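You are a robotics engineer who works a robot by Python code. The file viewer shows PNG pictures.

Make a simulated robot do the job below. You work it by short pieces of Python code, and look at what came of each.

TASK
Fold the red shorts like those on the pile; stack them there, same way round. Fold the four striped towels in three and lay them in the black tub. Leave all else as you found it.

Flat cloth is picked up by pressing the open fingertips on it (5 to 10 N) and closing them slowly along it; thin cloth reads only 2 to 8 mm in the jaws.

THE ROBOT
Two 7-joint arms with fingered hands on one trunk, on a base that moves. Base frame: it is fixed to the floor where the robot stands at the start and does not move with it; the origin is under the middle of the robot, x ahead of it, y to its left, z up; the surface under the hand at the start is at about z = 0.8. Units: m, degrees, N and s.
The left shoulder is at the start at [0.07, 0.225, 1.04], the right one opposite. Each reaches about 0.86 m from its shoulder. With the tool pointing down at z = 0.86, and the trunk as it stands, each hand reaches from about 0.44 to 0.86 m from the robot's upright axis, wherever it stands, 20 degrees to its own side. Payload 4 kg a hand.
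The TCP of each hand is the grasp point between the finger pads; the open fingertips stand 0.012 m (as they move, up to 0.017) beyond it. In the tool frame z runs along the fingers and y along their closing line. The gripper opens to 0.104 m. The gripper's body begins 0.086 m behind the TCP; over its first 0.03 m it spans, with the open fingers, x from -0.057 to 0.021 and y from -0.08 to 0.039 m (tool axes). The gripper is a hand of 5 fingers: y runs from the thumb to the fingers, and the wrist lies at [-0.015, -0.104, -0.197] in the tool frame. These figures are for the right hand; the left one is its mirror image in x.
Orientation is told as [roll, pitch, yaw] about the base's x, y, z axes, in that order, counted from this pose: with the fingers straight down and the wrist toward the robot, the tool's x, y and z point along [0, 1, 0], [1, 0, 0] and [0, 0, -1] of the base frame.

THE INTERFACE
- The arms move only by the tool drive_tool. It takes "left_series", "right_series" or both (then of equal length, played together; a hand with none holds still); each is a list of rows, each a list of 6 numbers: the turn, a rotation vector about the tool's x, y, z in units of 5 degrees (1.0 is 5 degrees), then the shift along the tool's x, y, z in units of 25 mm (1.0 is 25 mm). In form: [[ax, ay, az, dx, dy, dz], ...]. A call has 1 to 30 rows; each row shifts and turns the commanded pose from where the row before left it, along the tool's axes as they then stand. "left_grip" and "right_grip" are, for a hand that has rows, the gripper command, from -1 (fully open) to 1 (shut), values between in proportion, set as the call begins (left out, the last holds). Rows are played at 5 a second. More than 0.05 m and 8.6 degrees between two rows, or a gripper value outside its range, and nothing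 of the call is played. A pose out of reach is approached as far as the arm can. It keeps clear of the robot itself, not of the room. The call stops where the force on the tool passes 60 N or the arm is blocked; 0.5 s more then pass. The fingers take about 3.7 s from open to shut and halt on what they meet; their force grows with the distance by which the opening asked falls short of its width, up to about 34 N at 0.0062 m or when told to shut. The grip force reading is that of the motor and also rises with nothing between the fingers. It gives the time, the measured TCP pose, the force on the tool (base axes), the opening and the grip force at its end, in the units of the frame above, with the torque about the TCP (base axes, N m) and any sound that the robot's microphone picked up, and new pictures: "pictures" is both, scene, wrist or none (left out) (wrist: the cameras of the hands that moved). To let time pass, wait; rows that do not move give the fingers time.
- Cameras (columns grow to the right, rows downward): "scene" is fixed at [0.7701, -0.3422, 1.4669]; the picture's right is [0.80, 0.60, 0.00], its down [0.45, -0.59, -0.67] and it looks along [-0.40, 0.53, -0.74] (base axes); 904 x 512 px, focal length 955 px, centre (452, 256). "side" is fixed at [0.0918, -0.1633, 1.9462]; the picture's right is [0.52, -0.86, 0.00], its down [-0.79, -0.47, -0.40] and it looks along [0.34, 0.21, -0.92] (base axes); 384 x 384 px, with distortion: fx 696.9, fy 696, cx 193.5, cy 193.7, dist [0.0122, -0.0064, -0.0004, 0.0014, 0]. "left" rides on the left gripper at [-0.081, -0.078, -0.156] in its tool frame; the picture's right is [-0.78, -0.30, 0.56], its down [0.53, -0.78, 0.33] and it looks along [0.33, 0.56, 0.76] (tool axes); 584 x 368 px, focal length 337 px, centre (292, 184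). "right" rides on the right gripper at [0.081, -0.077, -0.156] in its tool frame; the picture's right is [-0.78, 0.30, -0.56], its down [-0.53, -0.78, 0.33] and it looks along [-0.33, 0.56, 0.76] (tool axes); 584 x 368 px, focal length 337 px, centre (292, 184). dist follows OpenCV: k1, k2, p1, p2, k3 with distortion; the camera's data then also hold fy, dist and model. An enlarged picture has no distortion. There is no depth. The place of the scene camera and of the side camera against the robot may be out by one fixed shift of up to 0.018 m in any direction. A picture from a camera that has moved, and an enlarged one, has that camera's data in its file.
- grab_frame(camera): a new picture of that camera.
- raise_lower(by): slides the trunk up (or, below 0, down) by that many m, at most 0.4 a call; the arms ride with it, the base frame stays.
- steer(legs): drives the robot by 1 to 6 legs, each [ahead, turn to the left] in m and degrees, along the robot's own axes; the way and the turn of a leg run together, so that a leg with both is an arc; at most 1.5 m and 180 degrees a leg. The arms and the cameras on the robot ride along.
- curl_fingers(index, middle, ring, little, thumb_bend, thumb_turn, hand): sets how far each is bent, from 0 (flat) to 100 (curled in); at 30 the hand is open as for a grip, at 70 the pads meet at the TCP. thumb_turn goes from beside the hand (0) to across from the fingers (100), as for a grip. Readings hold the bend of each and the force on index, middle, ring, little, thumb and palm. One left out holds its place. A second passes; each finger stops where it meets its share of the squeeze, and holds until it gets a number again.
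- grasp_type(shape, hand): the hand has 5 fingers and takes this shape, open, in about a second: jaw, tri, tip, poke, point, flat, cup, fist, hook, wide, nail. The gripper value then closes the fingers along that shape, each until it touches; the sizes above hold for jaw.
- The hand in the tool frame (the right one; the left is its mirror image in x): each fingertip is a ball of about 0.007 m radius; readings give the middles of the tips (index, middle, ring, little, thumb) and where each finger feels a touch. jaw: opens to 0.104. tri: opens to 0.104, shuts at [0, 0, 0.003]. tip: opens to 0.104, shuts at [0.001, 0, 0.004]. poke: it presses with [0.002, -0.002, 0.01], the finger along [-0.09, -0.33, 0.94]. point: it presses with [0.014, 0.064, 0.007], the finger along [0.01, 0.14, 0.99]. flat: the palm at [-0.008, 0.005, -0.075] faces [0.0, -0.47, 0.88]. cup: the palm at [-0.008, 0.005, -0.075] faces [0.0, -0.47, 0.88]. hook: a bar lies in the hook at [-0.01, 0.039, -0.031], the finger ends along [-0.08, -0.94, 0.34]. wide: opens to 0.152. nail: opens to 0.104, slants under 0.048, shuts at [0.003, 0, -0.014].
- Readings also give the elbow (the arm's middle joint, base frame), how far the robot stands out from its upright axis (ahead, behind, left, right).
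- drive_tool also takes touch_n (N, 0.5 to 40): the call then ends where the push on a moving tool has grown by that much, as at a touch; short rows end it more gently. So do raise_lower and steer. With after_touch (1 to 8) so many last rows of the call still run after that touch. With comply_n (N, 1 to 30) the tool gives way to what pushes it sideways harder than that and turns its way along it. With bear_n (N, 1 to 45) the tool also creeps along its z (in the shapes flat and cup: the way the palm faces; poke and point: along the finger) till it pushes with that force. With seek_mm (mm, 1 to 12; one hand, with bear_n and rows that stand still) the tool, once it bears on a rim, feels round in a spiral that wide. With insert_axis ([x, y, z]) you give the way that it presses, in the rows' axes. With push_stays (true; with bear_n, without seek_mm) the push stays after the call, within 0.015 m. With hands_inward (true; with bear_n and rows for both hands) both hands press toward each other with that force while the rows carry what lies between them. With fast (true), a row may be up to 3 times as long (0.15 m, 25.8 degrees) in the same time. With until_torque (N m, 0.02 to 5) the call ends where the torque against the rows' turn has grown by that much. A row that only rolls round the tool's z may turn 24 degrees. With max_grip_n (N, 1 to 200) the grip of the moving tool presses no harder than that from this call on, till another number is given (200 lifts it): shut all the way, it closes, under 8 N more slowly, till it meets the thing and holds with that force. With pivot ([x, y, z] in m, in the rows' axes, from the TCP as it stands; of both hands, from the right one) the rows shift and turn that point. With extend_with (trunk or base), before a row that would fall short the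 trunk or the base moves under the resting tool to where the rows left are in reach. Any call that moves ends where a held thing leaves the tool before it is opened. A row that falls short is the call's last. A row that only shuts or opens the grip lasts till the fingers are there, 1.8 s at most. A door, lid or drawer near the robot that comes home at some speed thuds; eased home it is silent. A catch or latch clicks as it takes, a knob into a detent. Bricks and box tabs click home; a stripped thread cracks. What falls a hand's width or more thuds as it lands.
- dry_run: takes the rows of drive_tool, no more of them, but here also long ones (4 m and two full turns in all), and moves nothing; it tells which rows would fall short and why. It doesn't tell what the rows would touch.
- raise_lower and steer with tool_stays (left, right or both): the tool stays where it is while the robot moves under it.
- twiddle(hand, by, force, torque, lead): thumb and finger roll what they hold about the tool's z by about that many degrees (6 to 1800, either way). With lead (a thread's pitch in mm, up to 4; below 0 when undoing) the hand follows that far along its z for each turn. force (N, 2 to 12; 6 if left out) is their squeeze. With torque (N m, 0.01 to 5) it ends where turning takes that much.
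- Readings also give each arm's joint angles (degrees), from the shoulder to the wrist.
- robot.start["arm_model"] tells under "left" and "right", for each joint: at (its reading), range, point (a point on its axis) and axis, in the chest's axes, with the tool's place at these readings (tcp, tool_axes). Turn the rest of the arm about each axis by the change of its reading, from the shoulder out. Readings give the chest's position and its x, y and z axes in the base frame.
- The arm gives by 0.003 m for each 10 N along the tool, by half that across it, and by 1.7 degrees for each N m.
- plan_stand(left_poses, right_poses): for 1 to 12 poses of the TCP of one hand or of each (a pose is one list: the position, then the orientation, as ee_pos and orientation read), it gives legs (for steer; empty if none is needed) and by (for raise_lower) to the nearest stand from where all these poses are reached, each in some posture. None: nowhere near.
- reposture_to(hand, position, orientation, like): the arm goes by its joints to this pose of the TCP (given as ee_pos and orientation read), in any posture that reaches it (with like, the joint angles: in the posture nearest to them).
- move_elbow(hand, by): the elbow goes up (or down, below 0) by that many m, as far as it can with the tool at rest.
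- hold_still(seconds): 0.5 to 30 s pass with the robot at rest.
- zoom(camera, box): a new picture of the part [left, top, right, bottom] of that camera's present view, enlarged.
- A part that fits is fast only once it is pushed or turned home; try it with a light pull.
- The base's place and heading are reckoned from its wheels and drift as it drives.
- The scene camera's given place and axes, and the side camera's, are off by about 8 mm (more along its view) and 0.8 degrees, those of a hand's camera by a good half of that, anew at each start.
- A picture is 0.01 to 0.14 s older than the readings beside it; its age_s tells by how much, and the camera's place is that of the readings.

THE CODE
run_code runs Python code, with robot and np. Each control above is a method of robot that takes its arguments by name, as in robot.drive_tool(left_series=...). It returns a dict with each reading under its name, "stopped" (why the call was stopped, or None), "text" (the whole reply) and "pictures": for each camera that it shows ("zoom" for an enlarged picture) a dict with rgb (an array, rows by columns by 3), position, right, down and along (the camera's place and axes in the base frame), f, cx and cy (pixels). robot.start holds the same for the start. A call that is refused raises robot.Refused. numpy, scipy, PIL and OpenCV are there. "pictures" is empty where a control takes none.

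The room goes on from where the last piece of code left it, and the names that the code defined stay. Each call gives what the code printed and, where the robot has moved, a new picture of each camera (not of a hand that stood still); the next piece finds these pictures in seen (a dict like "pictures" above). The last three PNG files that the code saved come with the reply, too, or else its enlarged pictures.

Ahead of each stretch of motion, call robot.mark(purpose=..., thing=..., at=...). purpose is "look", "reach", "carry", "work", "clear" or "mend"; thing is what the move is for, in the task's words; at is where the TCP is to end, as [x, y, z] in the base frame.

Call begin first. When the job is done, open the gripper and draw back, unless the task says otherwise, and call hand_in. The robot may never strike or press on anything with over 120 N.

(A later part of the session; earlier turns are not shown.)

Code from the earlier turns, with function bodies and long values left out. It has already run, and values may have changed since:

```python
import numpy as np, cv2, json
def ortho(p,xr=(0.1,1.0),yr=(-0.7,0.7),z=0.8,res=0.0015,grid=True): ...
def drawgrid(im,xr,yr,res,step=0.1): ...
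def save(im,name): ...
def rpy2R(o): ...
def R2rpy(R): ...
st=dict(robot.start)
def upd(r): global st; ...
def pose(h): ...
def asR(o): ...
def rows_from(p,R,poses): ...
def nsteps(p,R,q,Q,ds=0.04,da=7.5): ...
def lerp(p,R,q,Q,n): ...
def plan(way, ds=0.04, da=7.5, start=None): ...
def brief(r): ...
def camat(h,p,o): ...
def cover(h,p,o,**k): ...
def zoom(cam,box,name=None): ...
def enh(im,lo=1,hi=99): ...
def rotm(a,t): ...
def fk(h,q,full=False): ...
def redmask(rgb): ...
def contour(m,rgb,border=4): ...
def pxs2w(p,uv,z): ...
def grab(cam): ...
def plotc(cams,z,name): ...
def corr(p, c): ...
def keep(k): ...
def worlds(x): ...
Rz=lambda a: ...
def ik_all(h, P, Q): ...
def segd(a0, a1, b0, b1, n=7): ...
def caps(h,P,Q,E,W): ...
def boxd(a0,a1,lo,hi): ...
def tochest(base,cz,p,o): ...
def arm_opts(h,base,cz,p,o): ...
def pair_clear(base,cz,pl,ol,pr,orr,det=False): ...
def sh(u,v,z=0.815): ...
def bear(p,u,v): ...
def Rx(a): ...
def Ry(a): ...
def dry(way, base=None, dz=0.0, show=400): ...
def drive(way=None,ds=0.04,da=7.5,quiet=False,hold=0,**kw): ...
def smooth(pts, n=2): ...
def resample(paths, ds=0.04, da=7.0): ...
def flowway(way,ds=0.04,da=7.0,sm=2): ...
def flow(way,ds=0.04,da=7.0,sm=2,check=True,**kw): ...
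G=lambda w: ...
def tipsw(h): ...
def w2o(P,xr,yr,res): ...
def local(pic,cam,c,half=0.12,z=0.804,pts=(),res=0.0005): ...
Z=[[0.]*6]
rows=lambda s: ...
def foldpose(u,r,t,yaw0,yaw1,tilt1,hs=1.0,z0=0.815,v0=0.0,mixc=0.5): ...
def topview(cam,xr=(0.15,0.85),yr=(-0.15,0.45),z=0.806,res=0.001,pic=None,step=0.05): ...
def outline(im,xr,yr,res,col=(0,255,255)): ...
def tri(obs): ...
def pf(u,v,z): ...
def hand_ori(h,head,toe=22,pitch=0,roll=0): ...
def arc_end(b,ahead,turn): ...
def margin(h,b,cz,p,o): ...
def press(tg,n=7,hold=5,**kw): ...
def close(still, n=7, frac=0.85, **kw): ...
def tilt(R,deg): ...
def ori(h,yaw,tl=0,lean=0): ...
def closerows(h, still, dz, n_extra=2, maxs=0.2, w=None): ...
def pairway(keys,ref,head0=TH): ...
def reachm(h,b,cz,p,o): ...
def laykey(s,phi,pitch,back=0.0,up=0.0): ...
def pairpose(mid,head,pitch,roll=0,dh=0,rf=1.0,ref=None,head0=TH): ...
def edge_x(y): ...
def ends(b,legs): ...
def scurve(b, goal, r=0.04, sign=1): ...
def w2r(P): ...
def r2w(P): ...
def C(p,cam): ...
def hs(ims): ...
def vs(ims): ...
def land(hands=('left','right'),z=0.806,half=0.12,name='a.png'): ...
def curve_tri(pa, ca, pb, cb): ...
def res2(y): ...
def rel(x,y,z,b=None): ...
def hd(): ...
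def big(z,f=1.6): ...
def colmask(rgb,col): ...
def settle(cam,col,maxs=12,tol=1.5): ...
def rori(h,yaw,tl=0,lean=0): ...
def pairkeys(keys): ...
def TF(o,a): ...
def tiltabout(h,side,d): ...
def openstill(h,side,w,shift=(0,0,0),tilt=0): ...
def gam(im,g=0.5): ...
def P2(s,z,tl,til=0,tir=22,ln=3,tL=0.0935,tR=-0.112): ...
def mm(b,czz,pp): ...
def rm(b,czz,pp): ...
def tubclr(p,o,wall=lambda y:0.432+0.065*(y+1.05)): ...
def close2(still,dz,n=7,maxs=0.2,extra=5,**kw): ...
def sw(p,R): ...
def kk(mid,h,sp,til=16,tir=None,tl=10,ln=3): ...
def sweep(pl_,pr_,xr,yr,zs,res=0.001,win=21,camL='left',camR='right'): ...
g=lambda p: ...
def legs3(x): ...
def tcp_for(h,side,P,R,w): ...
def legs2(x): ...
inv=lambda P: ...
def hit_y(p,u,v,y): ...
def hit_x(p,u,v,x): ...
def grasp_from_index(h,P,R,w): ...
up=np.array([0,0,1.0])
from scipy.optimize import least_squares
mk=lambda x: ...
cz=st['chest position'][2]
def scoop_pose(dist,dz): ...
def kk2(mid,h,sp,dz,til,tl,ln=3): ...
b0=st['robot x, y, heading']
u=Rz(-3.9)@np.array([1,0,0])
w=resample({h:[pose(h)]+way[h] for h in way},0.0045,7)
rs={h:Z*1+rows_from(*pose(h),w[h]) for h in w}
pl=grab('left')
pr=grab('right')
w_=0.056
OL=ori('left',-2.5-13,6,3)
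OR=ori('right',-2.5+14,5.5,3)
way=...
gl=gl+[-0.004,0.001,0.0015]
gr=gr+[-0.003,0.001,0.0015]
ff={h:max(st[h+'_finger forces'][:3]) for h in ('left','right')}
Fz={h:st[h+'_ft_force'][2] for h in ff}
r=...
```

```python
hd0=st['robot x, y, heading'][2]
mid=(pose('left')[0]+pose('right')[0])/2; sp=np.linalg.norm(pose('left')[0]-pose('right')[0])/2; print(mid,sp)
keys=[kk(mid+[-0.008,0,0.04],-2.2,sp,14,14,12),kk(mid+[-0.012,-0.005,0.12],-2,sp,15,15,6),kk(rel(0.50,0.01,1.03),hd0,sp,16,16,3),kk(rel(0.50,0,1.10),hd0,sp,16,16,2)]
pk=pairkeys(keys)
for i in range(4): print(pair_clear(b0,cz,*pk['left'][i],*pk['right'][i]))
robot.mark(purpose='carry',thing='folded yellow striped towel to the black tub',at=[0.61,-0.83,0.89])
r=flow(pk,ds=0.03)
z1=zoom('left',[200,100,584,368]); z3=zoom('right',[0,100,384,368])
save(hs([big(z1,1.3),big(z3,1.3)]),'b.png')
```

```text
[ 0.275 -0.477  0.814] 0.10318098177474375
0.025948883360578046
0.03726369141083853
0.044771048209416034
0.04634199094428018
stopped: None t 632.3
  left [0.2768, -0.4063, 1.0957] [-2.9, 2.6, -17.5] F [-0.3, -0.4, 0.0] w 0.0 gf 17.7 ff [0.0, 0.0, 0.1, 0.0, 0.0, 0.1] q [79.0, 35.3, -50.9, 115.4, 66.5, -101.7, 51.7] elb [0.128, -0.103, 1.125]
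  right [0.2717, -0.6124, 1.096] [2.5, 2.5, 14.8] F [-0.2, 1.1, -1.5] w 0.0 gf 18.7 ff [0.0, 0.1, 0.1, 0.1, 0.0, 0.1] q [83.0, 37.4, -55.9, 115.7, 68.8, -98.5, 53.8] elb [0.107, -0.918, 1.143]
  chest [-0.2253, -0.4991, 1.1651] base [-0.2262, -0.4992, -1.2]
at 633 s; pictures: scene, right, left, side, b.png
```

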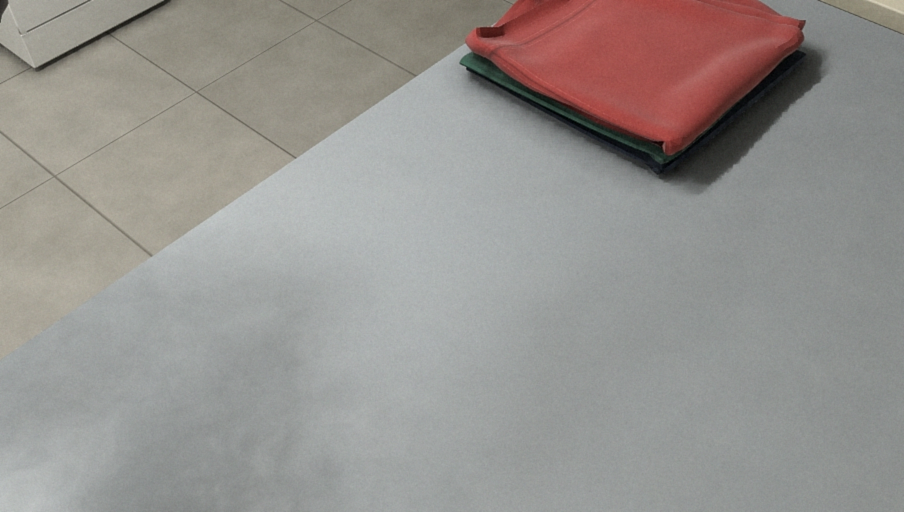

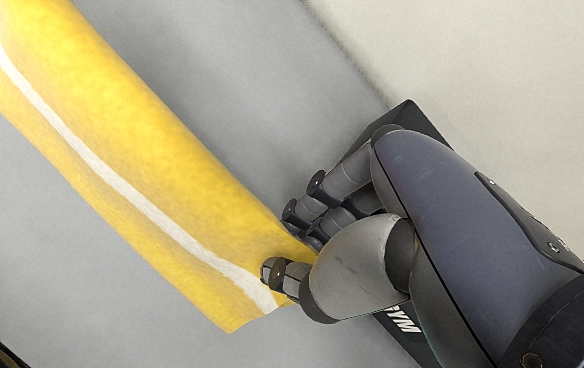

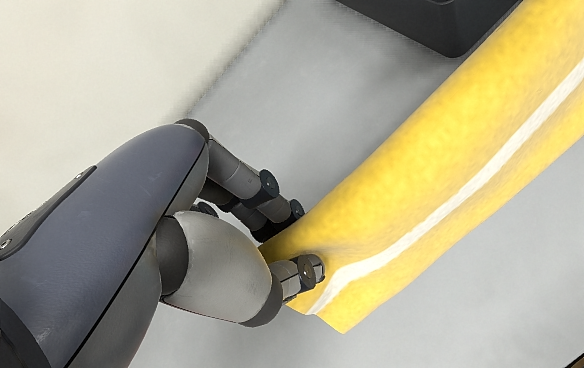

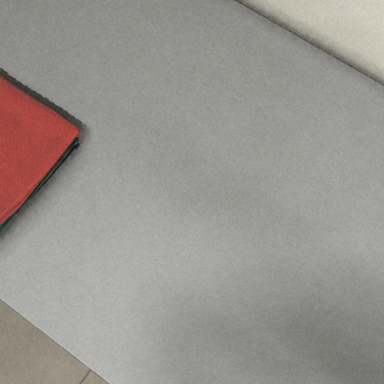

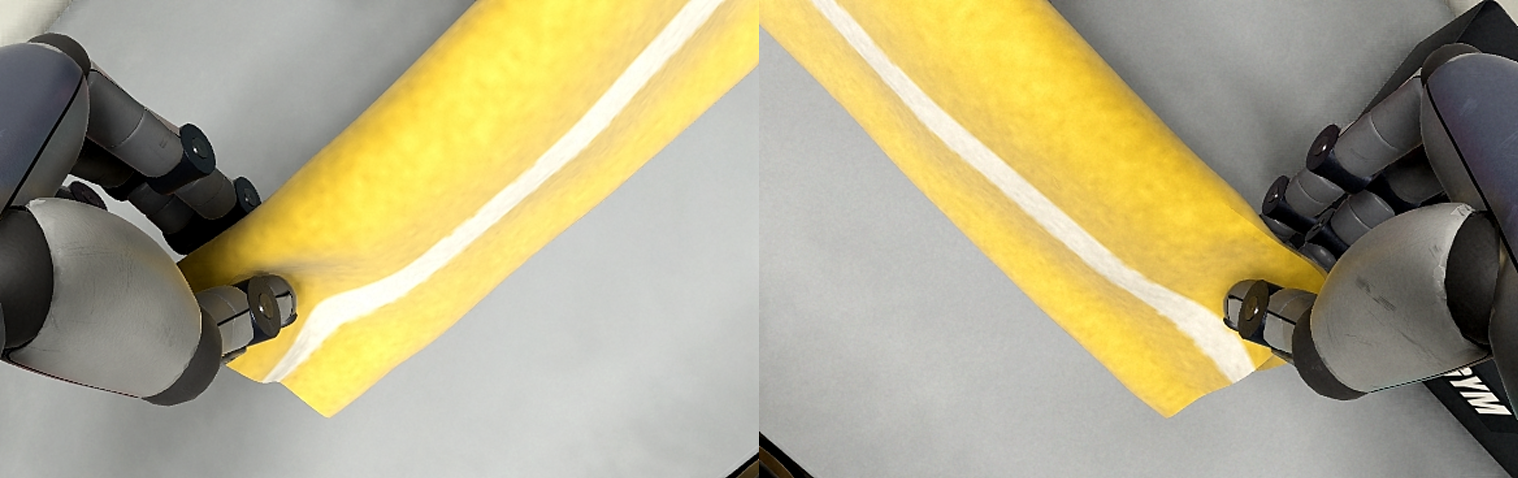

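```python
b=st['robot x, y, heading']; tgt=np.array([-0.099,-0.838,-4.5])
mk=lambda x:[[0.02,float(x[0])],[float(x[1]),0.0],[0.10,float(x[2])]]
s_=least_squares(lambda x:(np.array(ends(b,mk(x)))-tgt)*[100,100,1],[-75,0.3,72]); legs=mk(s_.x); print(legs,ends(b,legs),ends(b,legs[:2]))
r=upd(robot.steer(legs=legs)); brief(r); b0=st['robot x, y, heading']
pl=grab('left'); pr=grab('right')
save(hs([topview('left',(0.40,0.85),(-1.2,-0.65),z=0.86,pic=pl),topview('right',(0.40,0.85),(-1.2,-0.65),z=0.86,pic=pr)]),'b.png')
```

```text
[[0.02, -79.1889538038032], [0.2678466073005184, 0.0], [0.1, 75.8889538038032]] (np.float64(-0.09900000000000003), np.float64(-0.8379999999999999), -4.5) (np.float64(-0.1675161550854794), np.float64(-0.775338549692312), -80.3889538038032)
stopped: None t 641.4
  left [0.4091, -0.7807, 1.0951] [-2.9, 2.2, -20.9] F [-0.7, 0.8, 0.3] w 0.0 gf 18.4 ff [0.0, 0.0, 0.1, 0.0, 0.0, 0.0] q [78.8, 35.4, -50.8, 115.8, 66.2, -101.5, 51.9] elb [0.279, -0.468, 1.124]
  right [0.3925, -0.9862, 1.0958] [2.9, 2.3, 11.3] F [-0.2, -0.4, 0.9] w 0.0 gf 17.6 ff [0.1, 0.0, 0.1, 0.1, 0.1, 0.0] q [82.7, 37.6, -55.7, 115.8, 68.8, -98.3, 53.9] elb [0.209, -1.282, 1.142]
  chest [-0.0972, -0.8434, 1.1651] base [-0.096, -0.843, -4.4]
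at 642 s; pictures: scene, right, left, side, b.png
```

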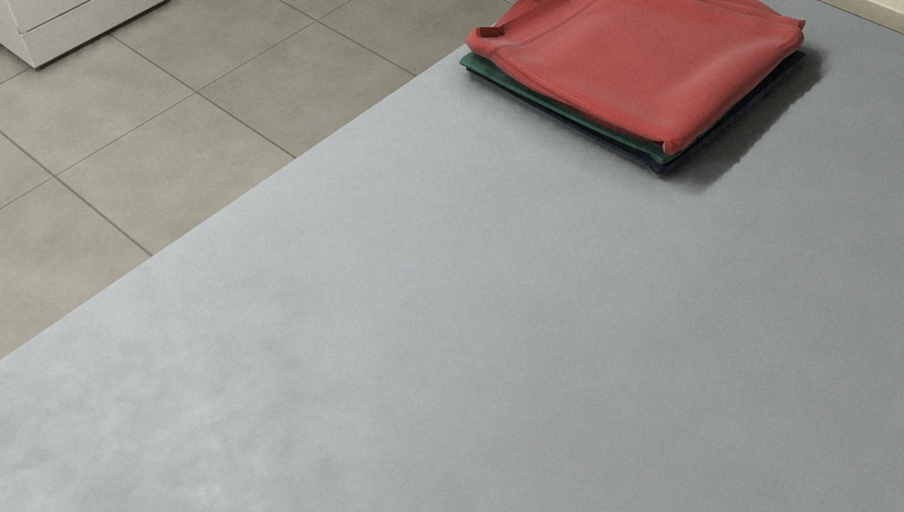

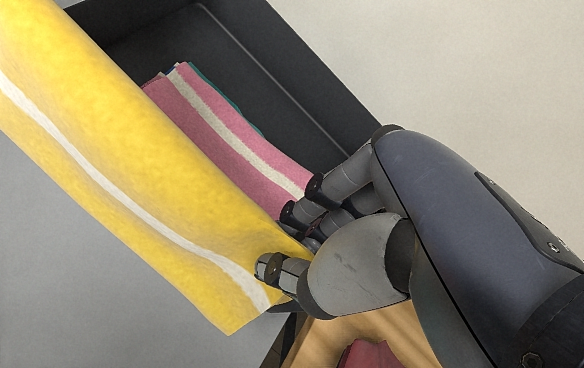

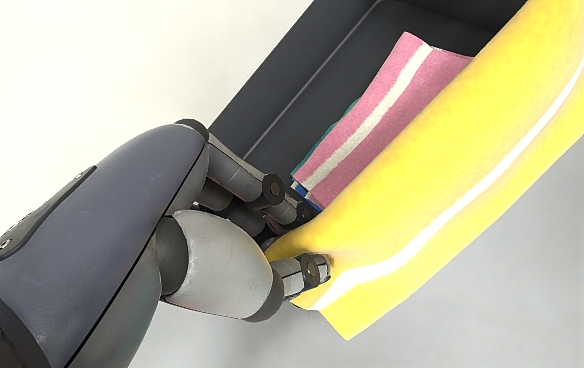

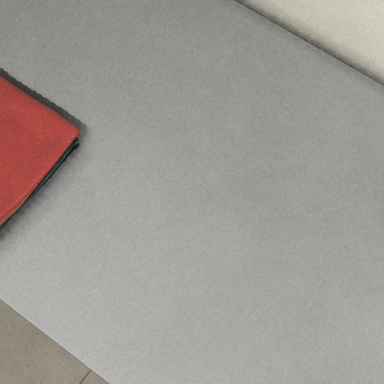

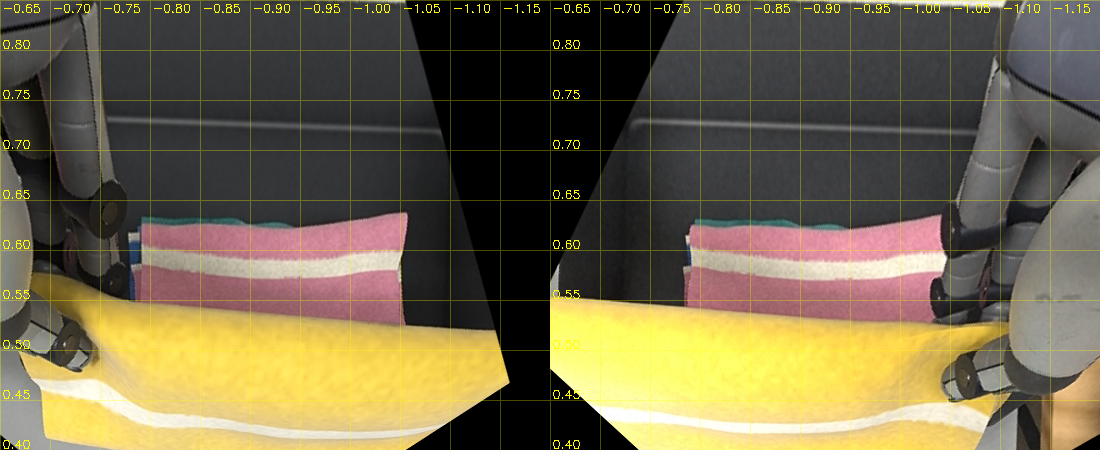

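```python
TB=TF((0.610,-0.922),-1.5); top=0.862
keys=[kk(TB(-0.16,0.02,1.085),-3,sp,16,16,2),kk(TB(-0.108,0,1.05),-1.5,sp,16,16,2),kk(TB(-0.104,0,top+0.105),-1.5,sp,16,16,3),kk(TB(-0.080,0,top+0.076),-1.5,sp,16,16,5),kk(TB(-0.040,0,top+0.046),-1.5,sp,16,16,8),kk(TB(-0.002,0,top+0.026),-1.5,sp,16,16,11)]
pk=pairkeys(keys)
print([round(pair_clear(b0,cz,*pk['left'][i],*pk['right'][i]),3) for i in range(len(keys))])
r=flow(pk,ds=0.025)
a=zoom('left',[230,100,584,368]); b_=zoom('right',[0,100,354,368])
save(hs([a['rgb'],b_['rgb']]),'a.png')
save(hs([topview(h,(0.42,0.72),(-1.12,-0.74),z=0.875,res=0.0007) for h in ('left','right')]),'b.png')
```

```text
[np.float64(0.046), np.float64(0.046), np.float64(0.045), np.float64(0.042), np.float64(0.037), np.float64(0.032)]
stopped: None t 645.7
  left [0.6106, -0.8187, 0.888] [-3.4, 11.1, -17.7] F [0.9, -1.2, 0.4] w 0.0 gf 18.3 ff [0.0, 0.1, 0.1, 0.1, 0.0, 0.1] q [71.7, 12.9, -62.3, 53.6, 54.6, -71.9, 23.5] elb [0.306, -0.593, 1.072]
  right [0.6054, -1.0247, 0.8877] [3.0, 11.0, 14.4] F [-2.3, -1.5, 0.3] w 0.0 gf 18.5 ff [0.0, 0.1, 0.0, 0.0, 0.0, 0.0] q [73.3, 16.5, -63.8, 49.8, 62.2, -69.1, 10.9] elb [0.258, -1.174, 1.082]
  chest [-0.0971, -0.8428, 1.1652] base [-0.096, -0.843, -4.5]
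at 646 s; pictures: scene, right, left, side, a.png, b.png
```

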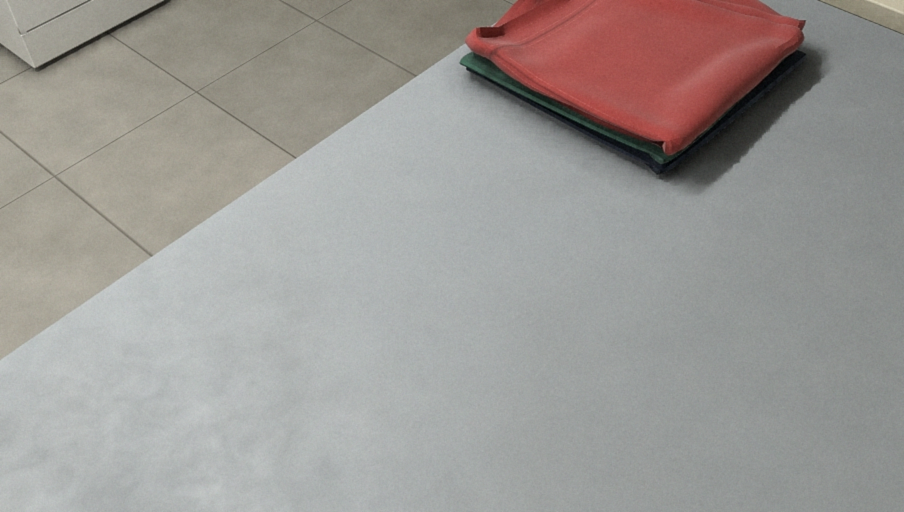

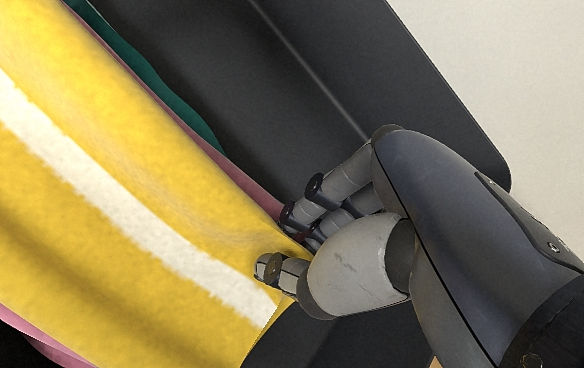

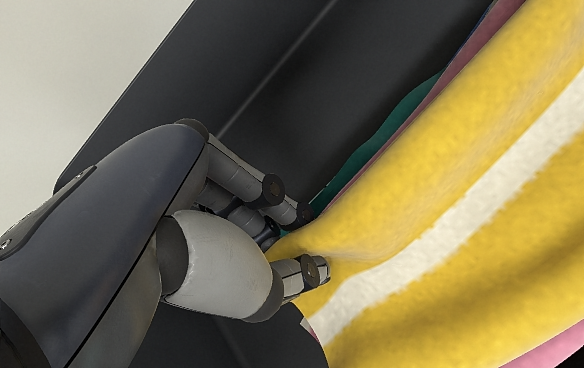

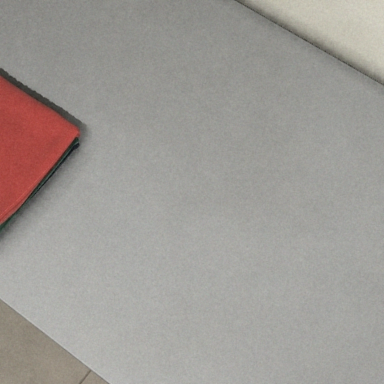

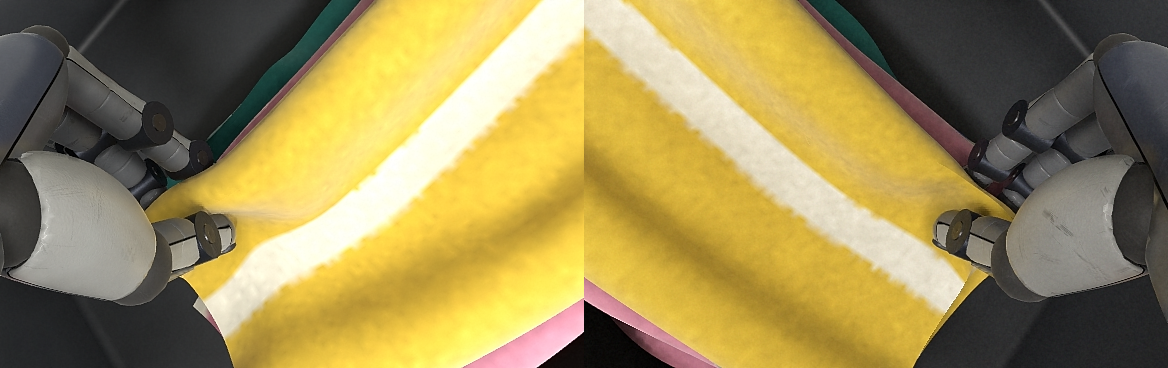

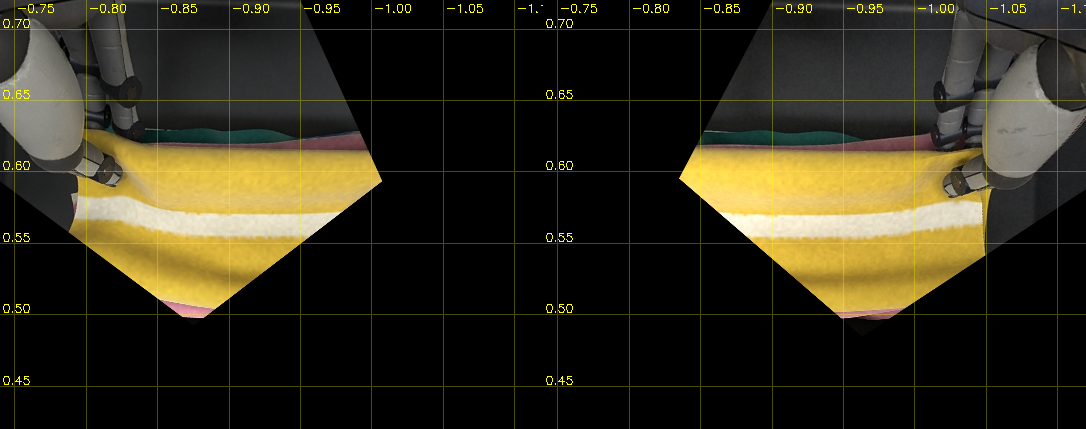

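```python
u=Rz(-1.5)@np.array([1,0,0])
way={h:[openstill(h,'thumb',0.02,0.003*u+[0,0,0.001],-4),openstill(h,'thumb',0.05,0.007*u+[0,0,0.002],-10),openstill(h,'thumb',0.055,0.018*u+[0,0,0.005],-11)] for h in ('left','right')}
robot.mark(purpose='clear',thing='yellow striped towel in the tub',at=[0.47,-0.75,1.06])
w=resample({h:[pose(h)]+way[h] for h in way},0.0045,7)
rs={h:Z*1+rows_from(*pose(h),w[h]) for h in w}
print(len(rs['left']),dry(way))
r=upd(robot.drive_tool(left_series=rs['left'],right_series=rs['right'],left_grip=G(0.055),right_grip=G(0.055),max_grip_n=200)); brief(r)
```

```text
12 every row is in reach
stopped: None t 649.7
  left [0.6542, -0.8272, 0.8948] [-3.0, 0.3, -16.7] F [0.1, -0.2, 0.9] w 0.0555 gf 0.1 ff [0.0, 0.0, 0.1, 0.0, 0.0, 0.0] q [71.2, 11.7, -61.7, 50.7, 49.0, -60.8, 24.1] elb [0.305, -0.599, 1.069]
  right [0.6492, -1.0181, 0.8942] [2.9, 0.0, 14.0] F [0.5, -0.3, -0.8] w 0.0551 gf 0.1 ff [0.0, 0.0, 0.0, 0.0, 0.0, 0.0] q [72.5, 15.0, -61.9, 46.5, 59.0, -57.3, 9.3] elb [0.259, -1.165, 1.077]
  chest [-0.0972, -0.8431, 1.1652] base [-0.096, -0.843, -4.5]
at 650 s; pictures: scene, right, left, side
```

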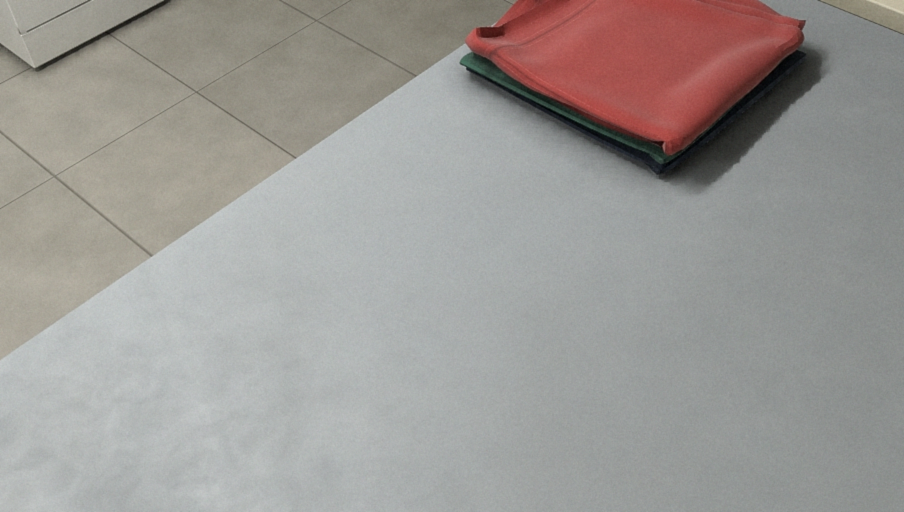

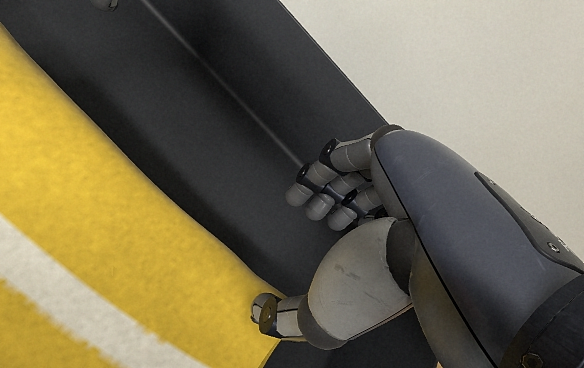

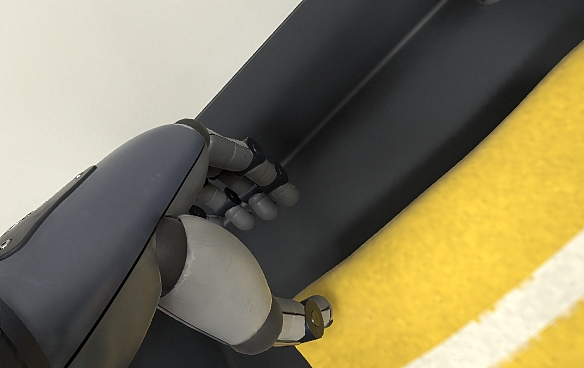

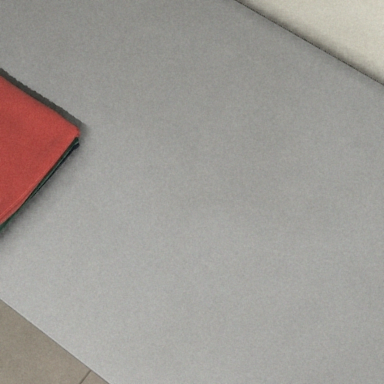

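```python
hd0=st['robot x, y, heading'][2]
mid=(pose('left')[0]+pose('right')[0])/2
keys=[kk(mid+[0.0,0,0.05],-1.5,0.098,15.5,15.5,0),kk(mid+[-0.06,0.005,0.115],-3,0.125,18,18,0),kk(rel(0.55,-0.025,1.05),hd0,0.20,26,26,-3)]
pk=pairkeys(keys)
print([round(pair_clear(b0,cz,*pk['left'][i],*pk['right'][i]),3) for i in range(len(keys))])
r=flow(pk,ds=0.04)
pl=grab('left'); pr=grab('right')
save(hs([topview('left',(0.40,0.85),(-1.2,-0.65),z=0.875,pic=pl),topview('right',(0.40,0.85),(-1.2,-0.65),z=0.875,pic=pr)]),'b.png')
```

```text
[np.float64(0.037), np.float64(0.1), np.float64(0.141)]
stopped: None t 652.6
  left [0.4658, -0.7109, 1.0487] [-3.0, -3.3, -30.4] F [-1.7, -1.8, 0.7] w 0.0555 gf 0.1 ff [0.0, 0.0, 0.0, 0.0, 0.1, 0.1] q [70.2, 50.0, -50.6, 111.0, 69.2, -79.7, 28.3] elb [0.224, -0.399, 1.101]
  right [0.4345, -1.1106, 1.0516] [2.9, -3.0, 21.4] F [0.8, 0.2, -0.8] w 0.0551 gf 0.0 ff [0.0, 0.0, 0.1, 0.0, 0.0, 0.1] q [71.1, 57.1, -51.3, 109.2, 75.3, -76.3, 21.8] elb [0.118, -1.355, 1.114]
  chest [-0.0975, -0.8429, 1.1645] base [-0.096, -0.843, -4.5]
at 653 s; pictures: scene, right, left, side, b.png
```

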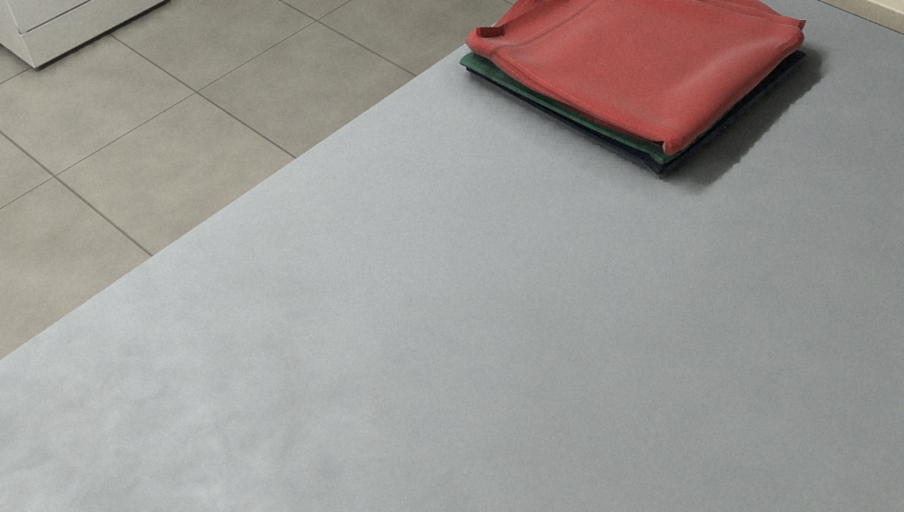

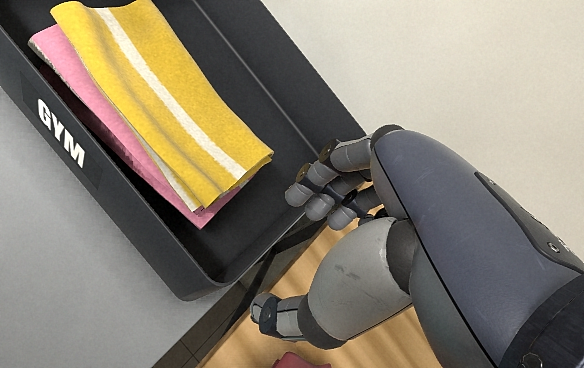

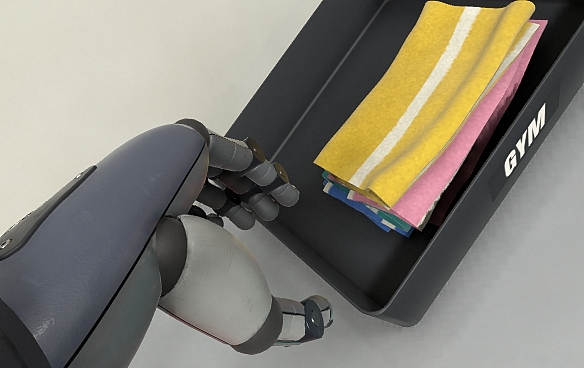

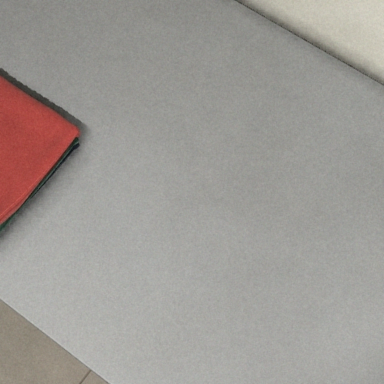

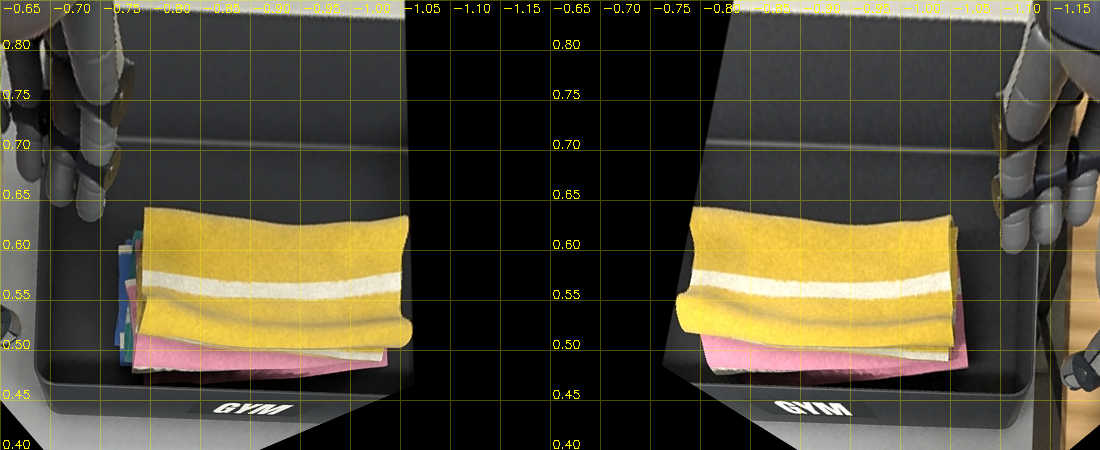

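```python
a=zoom('left',[300,0,570,250]); b_=zoom('right',[10,0,290,245])
save(vs([cv2.resize(gam(a['rgb']),None,fx=1.8,fy=1.8),cv2.resize(gam(b_['rgb']),None,fx=1.8,fy=1.8)]),'a.png')
zs=np.arange(0.82,0.915,0.002)
Zm,S=sweep(pl,pr,(0.47,0.66),(-1.07,-0.78),zs)
print(np.round(Zm[10::12,10::25],3)); print('x',np.round(0.66-np.arange(10,190,12)*0.001,3))
c=zoom('scene',[440,0,840,220]); d=zoom('side',[0,50,130,250])
save(hs([c['rgb'],d['rgb']]),'b.png')
```

```text
[[0.834 0.866 0.864 0.858 0.858 0.852 0.848 0.862 0.864 0.866 0.872 0.866]
 [0.874 0.878 0.876 0.872 0.868 0.866 0.86  0.868 0.874 0.87  0.874 0.846]
 [0.876 0.88  0.884 0.884 0.88  0.876 0.874 0.872 0.874 0.878 0.88  0.832]
 [0.874 0.892 0.89  0.884 0.826 0.874 0.89  0.87  0.874 0.878 0.882 0.834]
 [0.874 0.838 0.84  0.82  0.822 0.892 0.902 0.89  0.892 0.894 0.876 0.854]
 [0.87  0.854 0.852 0.848 0.842 0.836 0.912 0.868 0.868 0.87  0.876 0.866]
 [0.874 0.868 0.86  0.86  0.856 0.868 0.868 0.868 0.868 0.872 0.876 0.866]
 [0.878 0.87  0.87  0.864 0.872 0.876 0.878 0.874 0.876 0.874 0.872 0.864]
 [0.89  0.882 0.872 0.882 0.884 0.892 0.89  0.876 0.874 0.874 0.872 0.862]
 [0.892 0.886 0.876 0.874 0.892 0.896 0.896 0.884 0.87  0.878 0.874 0.872]
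 [0.894 0.852 0.876 0.914 0.914 0.902 0.904 0.884 0.888 0.88  0.848 0.872]
 [0.856 0.82  0.83  0.822 0.82  0.912 0.906 0.892 0.882 0.882 0.88  0.872]
 [0.854 0.84  0.842 0.838 0.848 0.842 0.838 0.832 0.886 0.834 0.864 0.842]
 [0.894 0.846 0.864 0.856 0.874 0.868 0.86  0.844 0.848 0.842 0.842 0.844]
 [0.894 0.872 0.87  0.874 0.874 0.88  0.854 0.85  0.848 0.838 0.854 0.842]
 [0.894 0.908 0.894 0.896 0.908 0.914 0.888 0.85  0.892 0.838 0.87  0.868]]
x [0.65  0.638 0.626 0.614 0.602 0.59  0.578 0.566 0.554 0.542 0.53  0.518 0.506 0.494 0.482]
at 653 s; pictures: a.png, b.png
```

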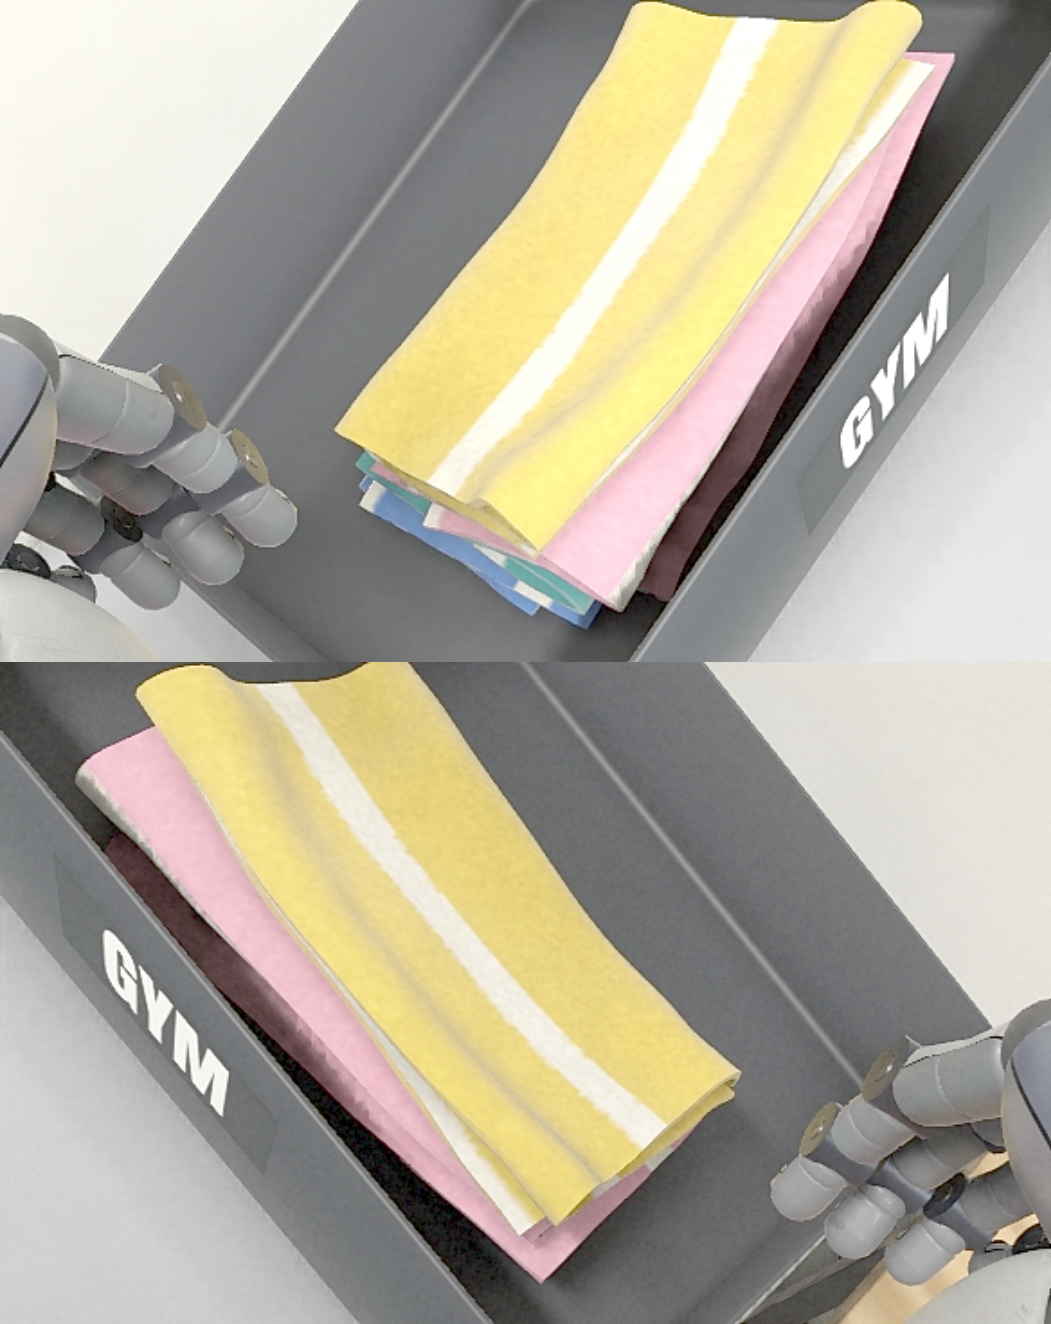

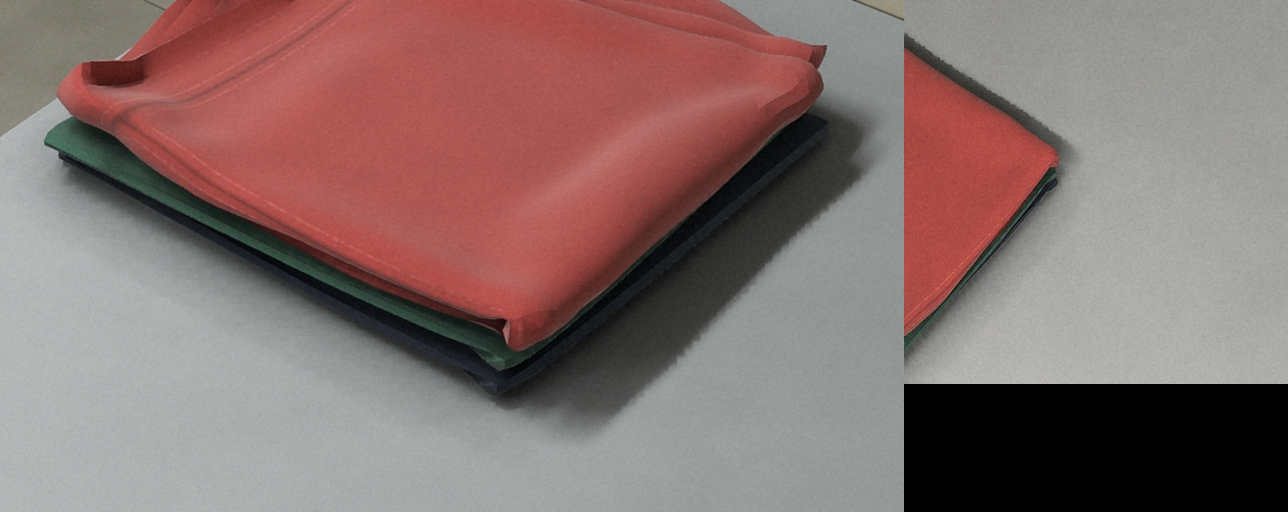

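```python
zs=np.arange(0.84,0.915,0.001)
Zm,S=sweep(a,b_,(0.49,0.65),(-1.06,-0.79),zs,res=0.0005,win=25)
print('y',np.round(-0.79-np.arange(20,540,50)*0.0005,3))
for i in range(20,320,16): print(round(0.65-i*0.0005,3),np.round(np.where(S>0.6,Zm,0)[i,20::50],3))
im=cv2.applyColorMap(((Zm-0.84)/0.075*255).astype(np.uint8),cv2.COLORMAP_JET)[...,::-1].copy(); im[S<0.55]=0
save(hs([im,topview('left',(0.49,0.65),(-1.06,-0.79),z=0.878,pic=a,res=0.0005)]),'a.png')
```

```text
y [-0.8   -0.825 -0.85  -0.875 -0.9   -0.925 -0.95  -0.975 -1.    -1.025 -1.05 ]
0.64 [0.875 0.874 0.872 0.867 0.861 0.86  0.866 0.867 0.87  0.872 0.   ]
0.632 [0.877 0.885 0.88  0.876 0.866 0.861 0.875 0.872 0.873 0.879 0.   ]
0.624 [0.879 0.885 0.882 0.883 0.875 0.    0.878 0.875 0.878 0.879 0.882]
0.616 [0.877 0.894 0.    0.888 0.    0.    0.886 0.879 0.886 0.88  0.   ]
0.608 [0.873 0.904 0.    0.    0.    0.    0.894 0.888 0.891 0.892 0.   ]
0.6 [0.872 0.843 0.844 0.842 0.873 0.    0.897 0.    0.899 0.    0.879]
0.592 [0.873 0.849 0.845 0.84  0.    0.85  0.    0.    0.    0.871 0.877]
0.584 [0.873 0.855 0.856 0.86  0.    0.84  0.    0.863 0.867 0.871 0.876]
0.576 [0.875 0.862 0.847 0.868 0.868 0.873 0.873 0.874 0.869 0.874 0.876]
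0.568 [0.878 0.865 0.867 0.865 0.863 0.879 0.877 0.877 0.868 0.875 0.875]
0.56 [0.    0.866 0.869 0.877 0.89  0.891 0.881 0.878 0.874 0.881 0.874]
0.552 [0.    0.    0.    0.879 0.889 0.898 0.886 0.888 0.875 0.879 0.872]
0.544 [0.    0.    0.    0.891 0.9   0.899 0.898 0.885 0.    0.883 0.872]
0.536 [0.892 0.    0.    0.904 0.898 0.896 0.898 0.886 0.    0.    0.   ]
0.528 [0.845 0.851 0.    0.91  0.903 0.913 0.901 0.    0.883 0.885 0.   ]
0.52 [0.    0.852 0.    0.    0.915 0.914 0.913 0.885 0.887 0.887 0.884]
0.512 [0.    0.856 0.85  0.841 0.    0.902 0.901 0.892 0.84  0.    0.884]
0.504 [0.    0.84  0.    0.    0.84  0.84  0.908 0.842 0.85  0.891 0.   ]
0.496 [0.    0.845 0.845 0.848 0.874 0.859 0.897 0.891 0.893 0.846 0.846]
at 653 s; pictures: a.png
```

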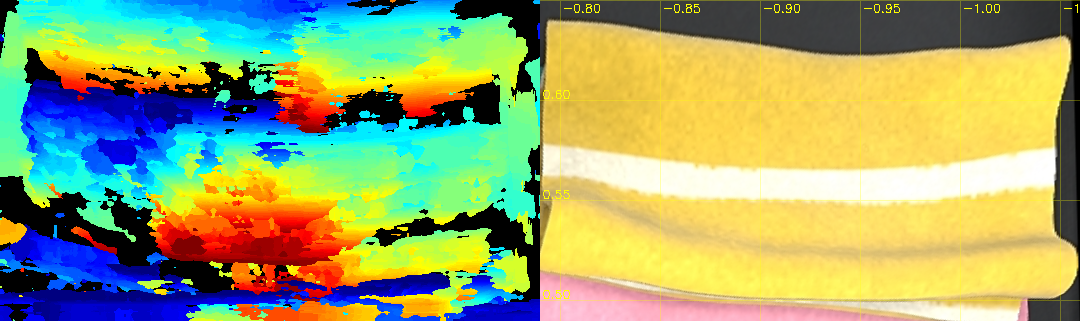

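```python
r=upd(robot.hold_still(seconds=3)); brief(r)
p2=grab('left'); q2=grab('right')
for x,y in ((pl,p2),(pr,q2)):
    d=np.abs(cv2.GaussianBlur(x['rgb'],(0,0),1.5).astype(int)-cv2.GaussianBlur(y['rgb'],(0,0),1.5).astype(int)).max(-1); print(d.mean(),(d>30).sum())
save(hs([p2['rgb'],q2['rgb']]),'a.png')
```

```text
stopped: None t 655.6
  left [0.4659, -0.711, 1.0487] [-3.0, -3.3, -30.4] F [-1.4, -1.8, 0.7] w 0.0555 gf 0.0 ff [0.0, 0.1, 0.0, 0.1, 0.0, 0.1] q [70.2, 50.0, -50.6, 111.0, 69.2, -79.7, 28.3] elb [0.224, -0.399, 1.101]
  right [0.4345, -1.1106, 1.0514] [2.9, -3.0, 21.4] F [0.4, 0.0, -0.8] w 0.0551 gf 0.0 ff [0.1, 0.0, 0.1, 0.0, 0.1, 0.1] q [71.1, 57.1, -51.3, 109.2, 75.3, -76.3, 21.8] elb [0.118, -1.355, 1.114]
  chest [-0.0974, -0.843, 1.1645] base [-0.096, -0.843, -4.4]
8.285516862715902 0
7.233193120905301 0
at 656 s; pictures: scene, side, a.png
```

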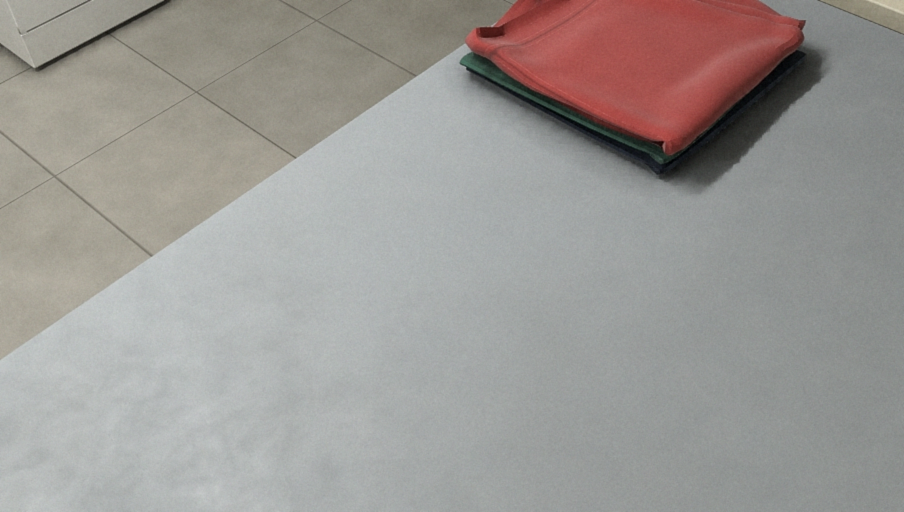

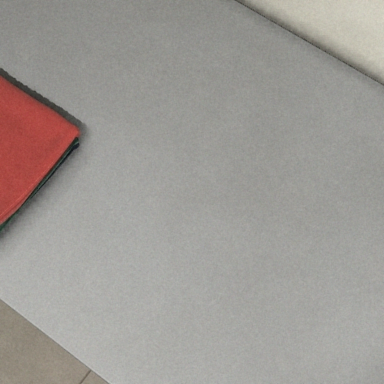

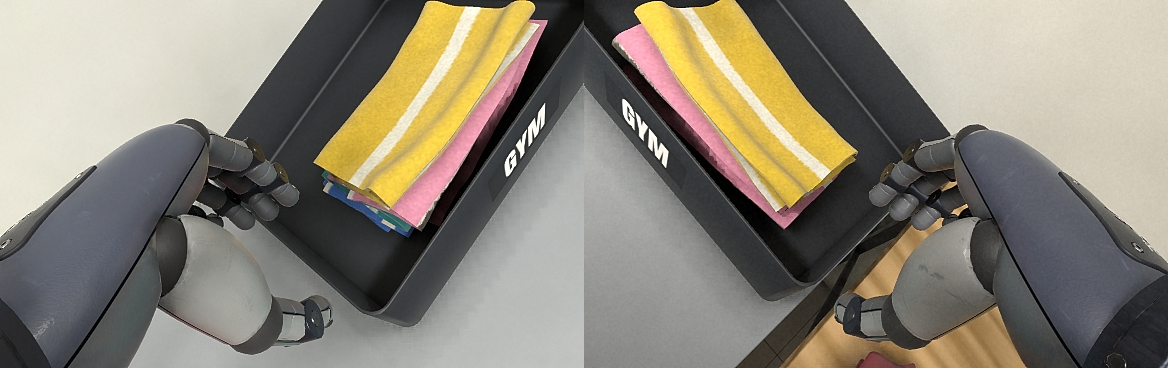

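Request:
hand_in()

```text
Handed in.
```

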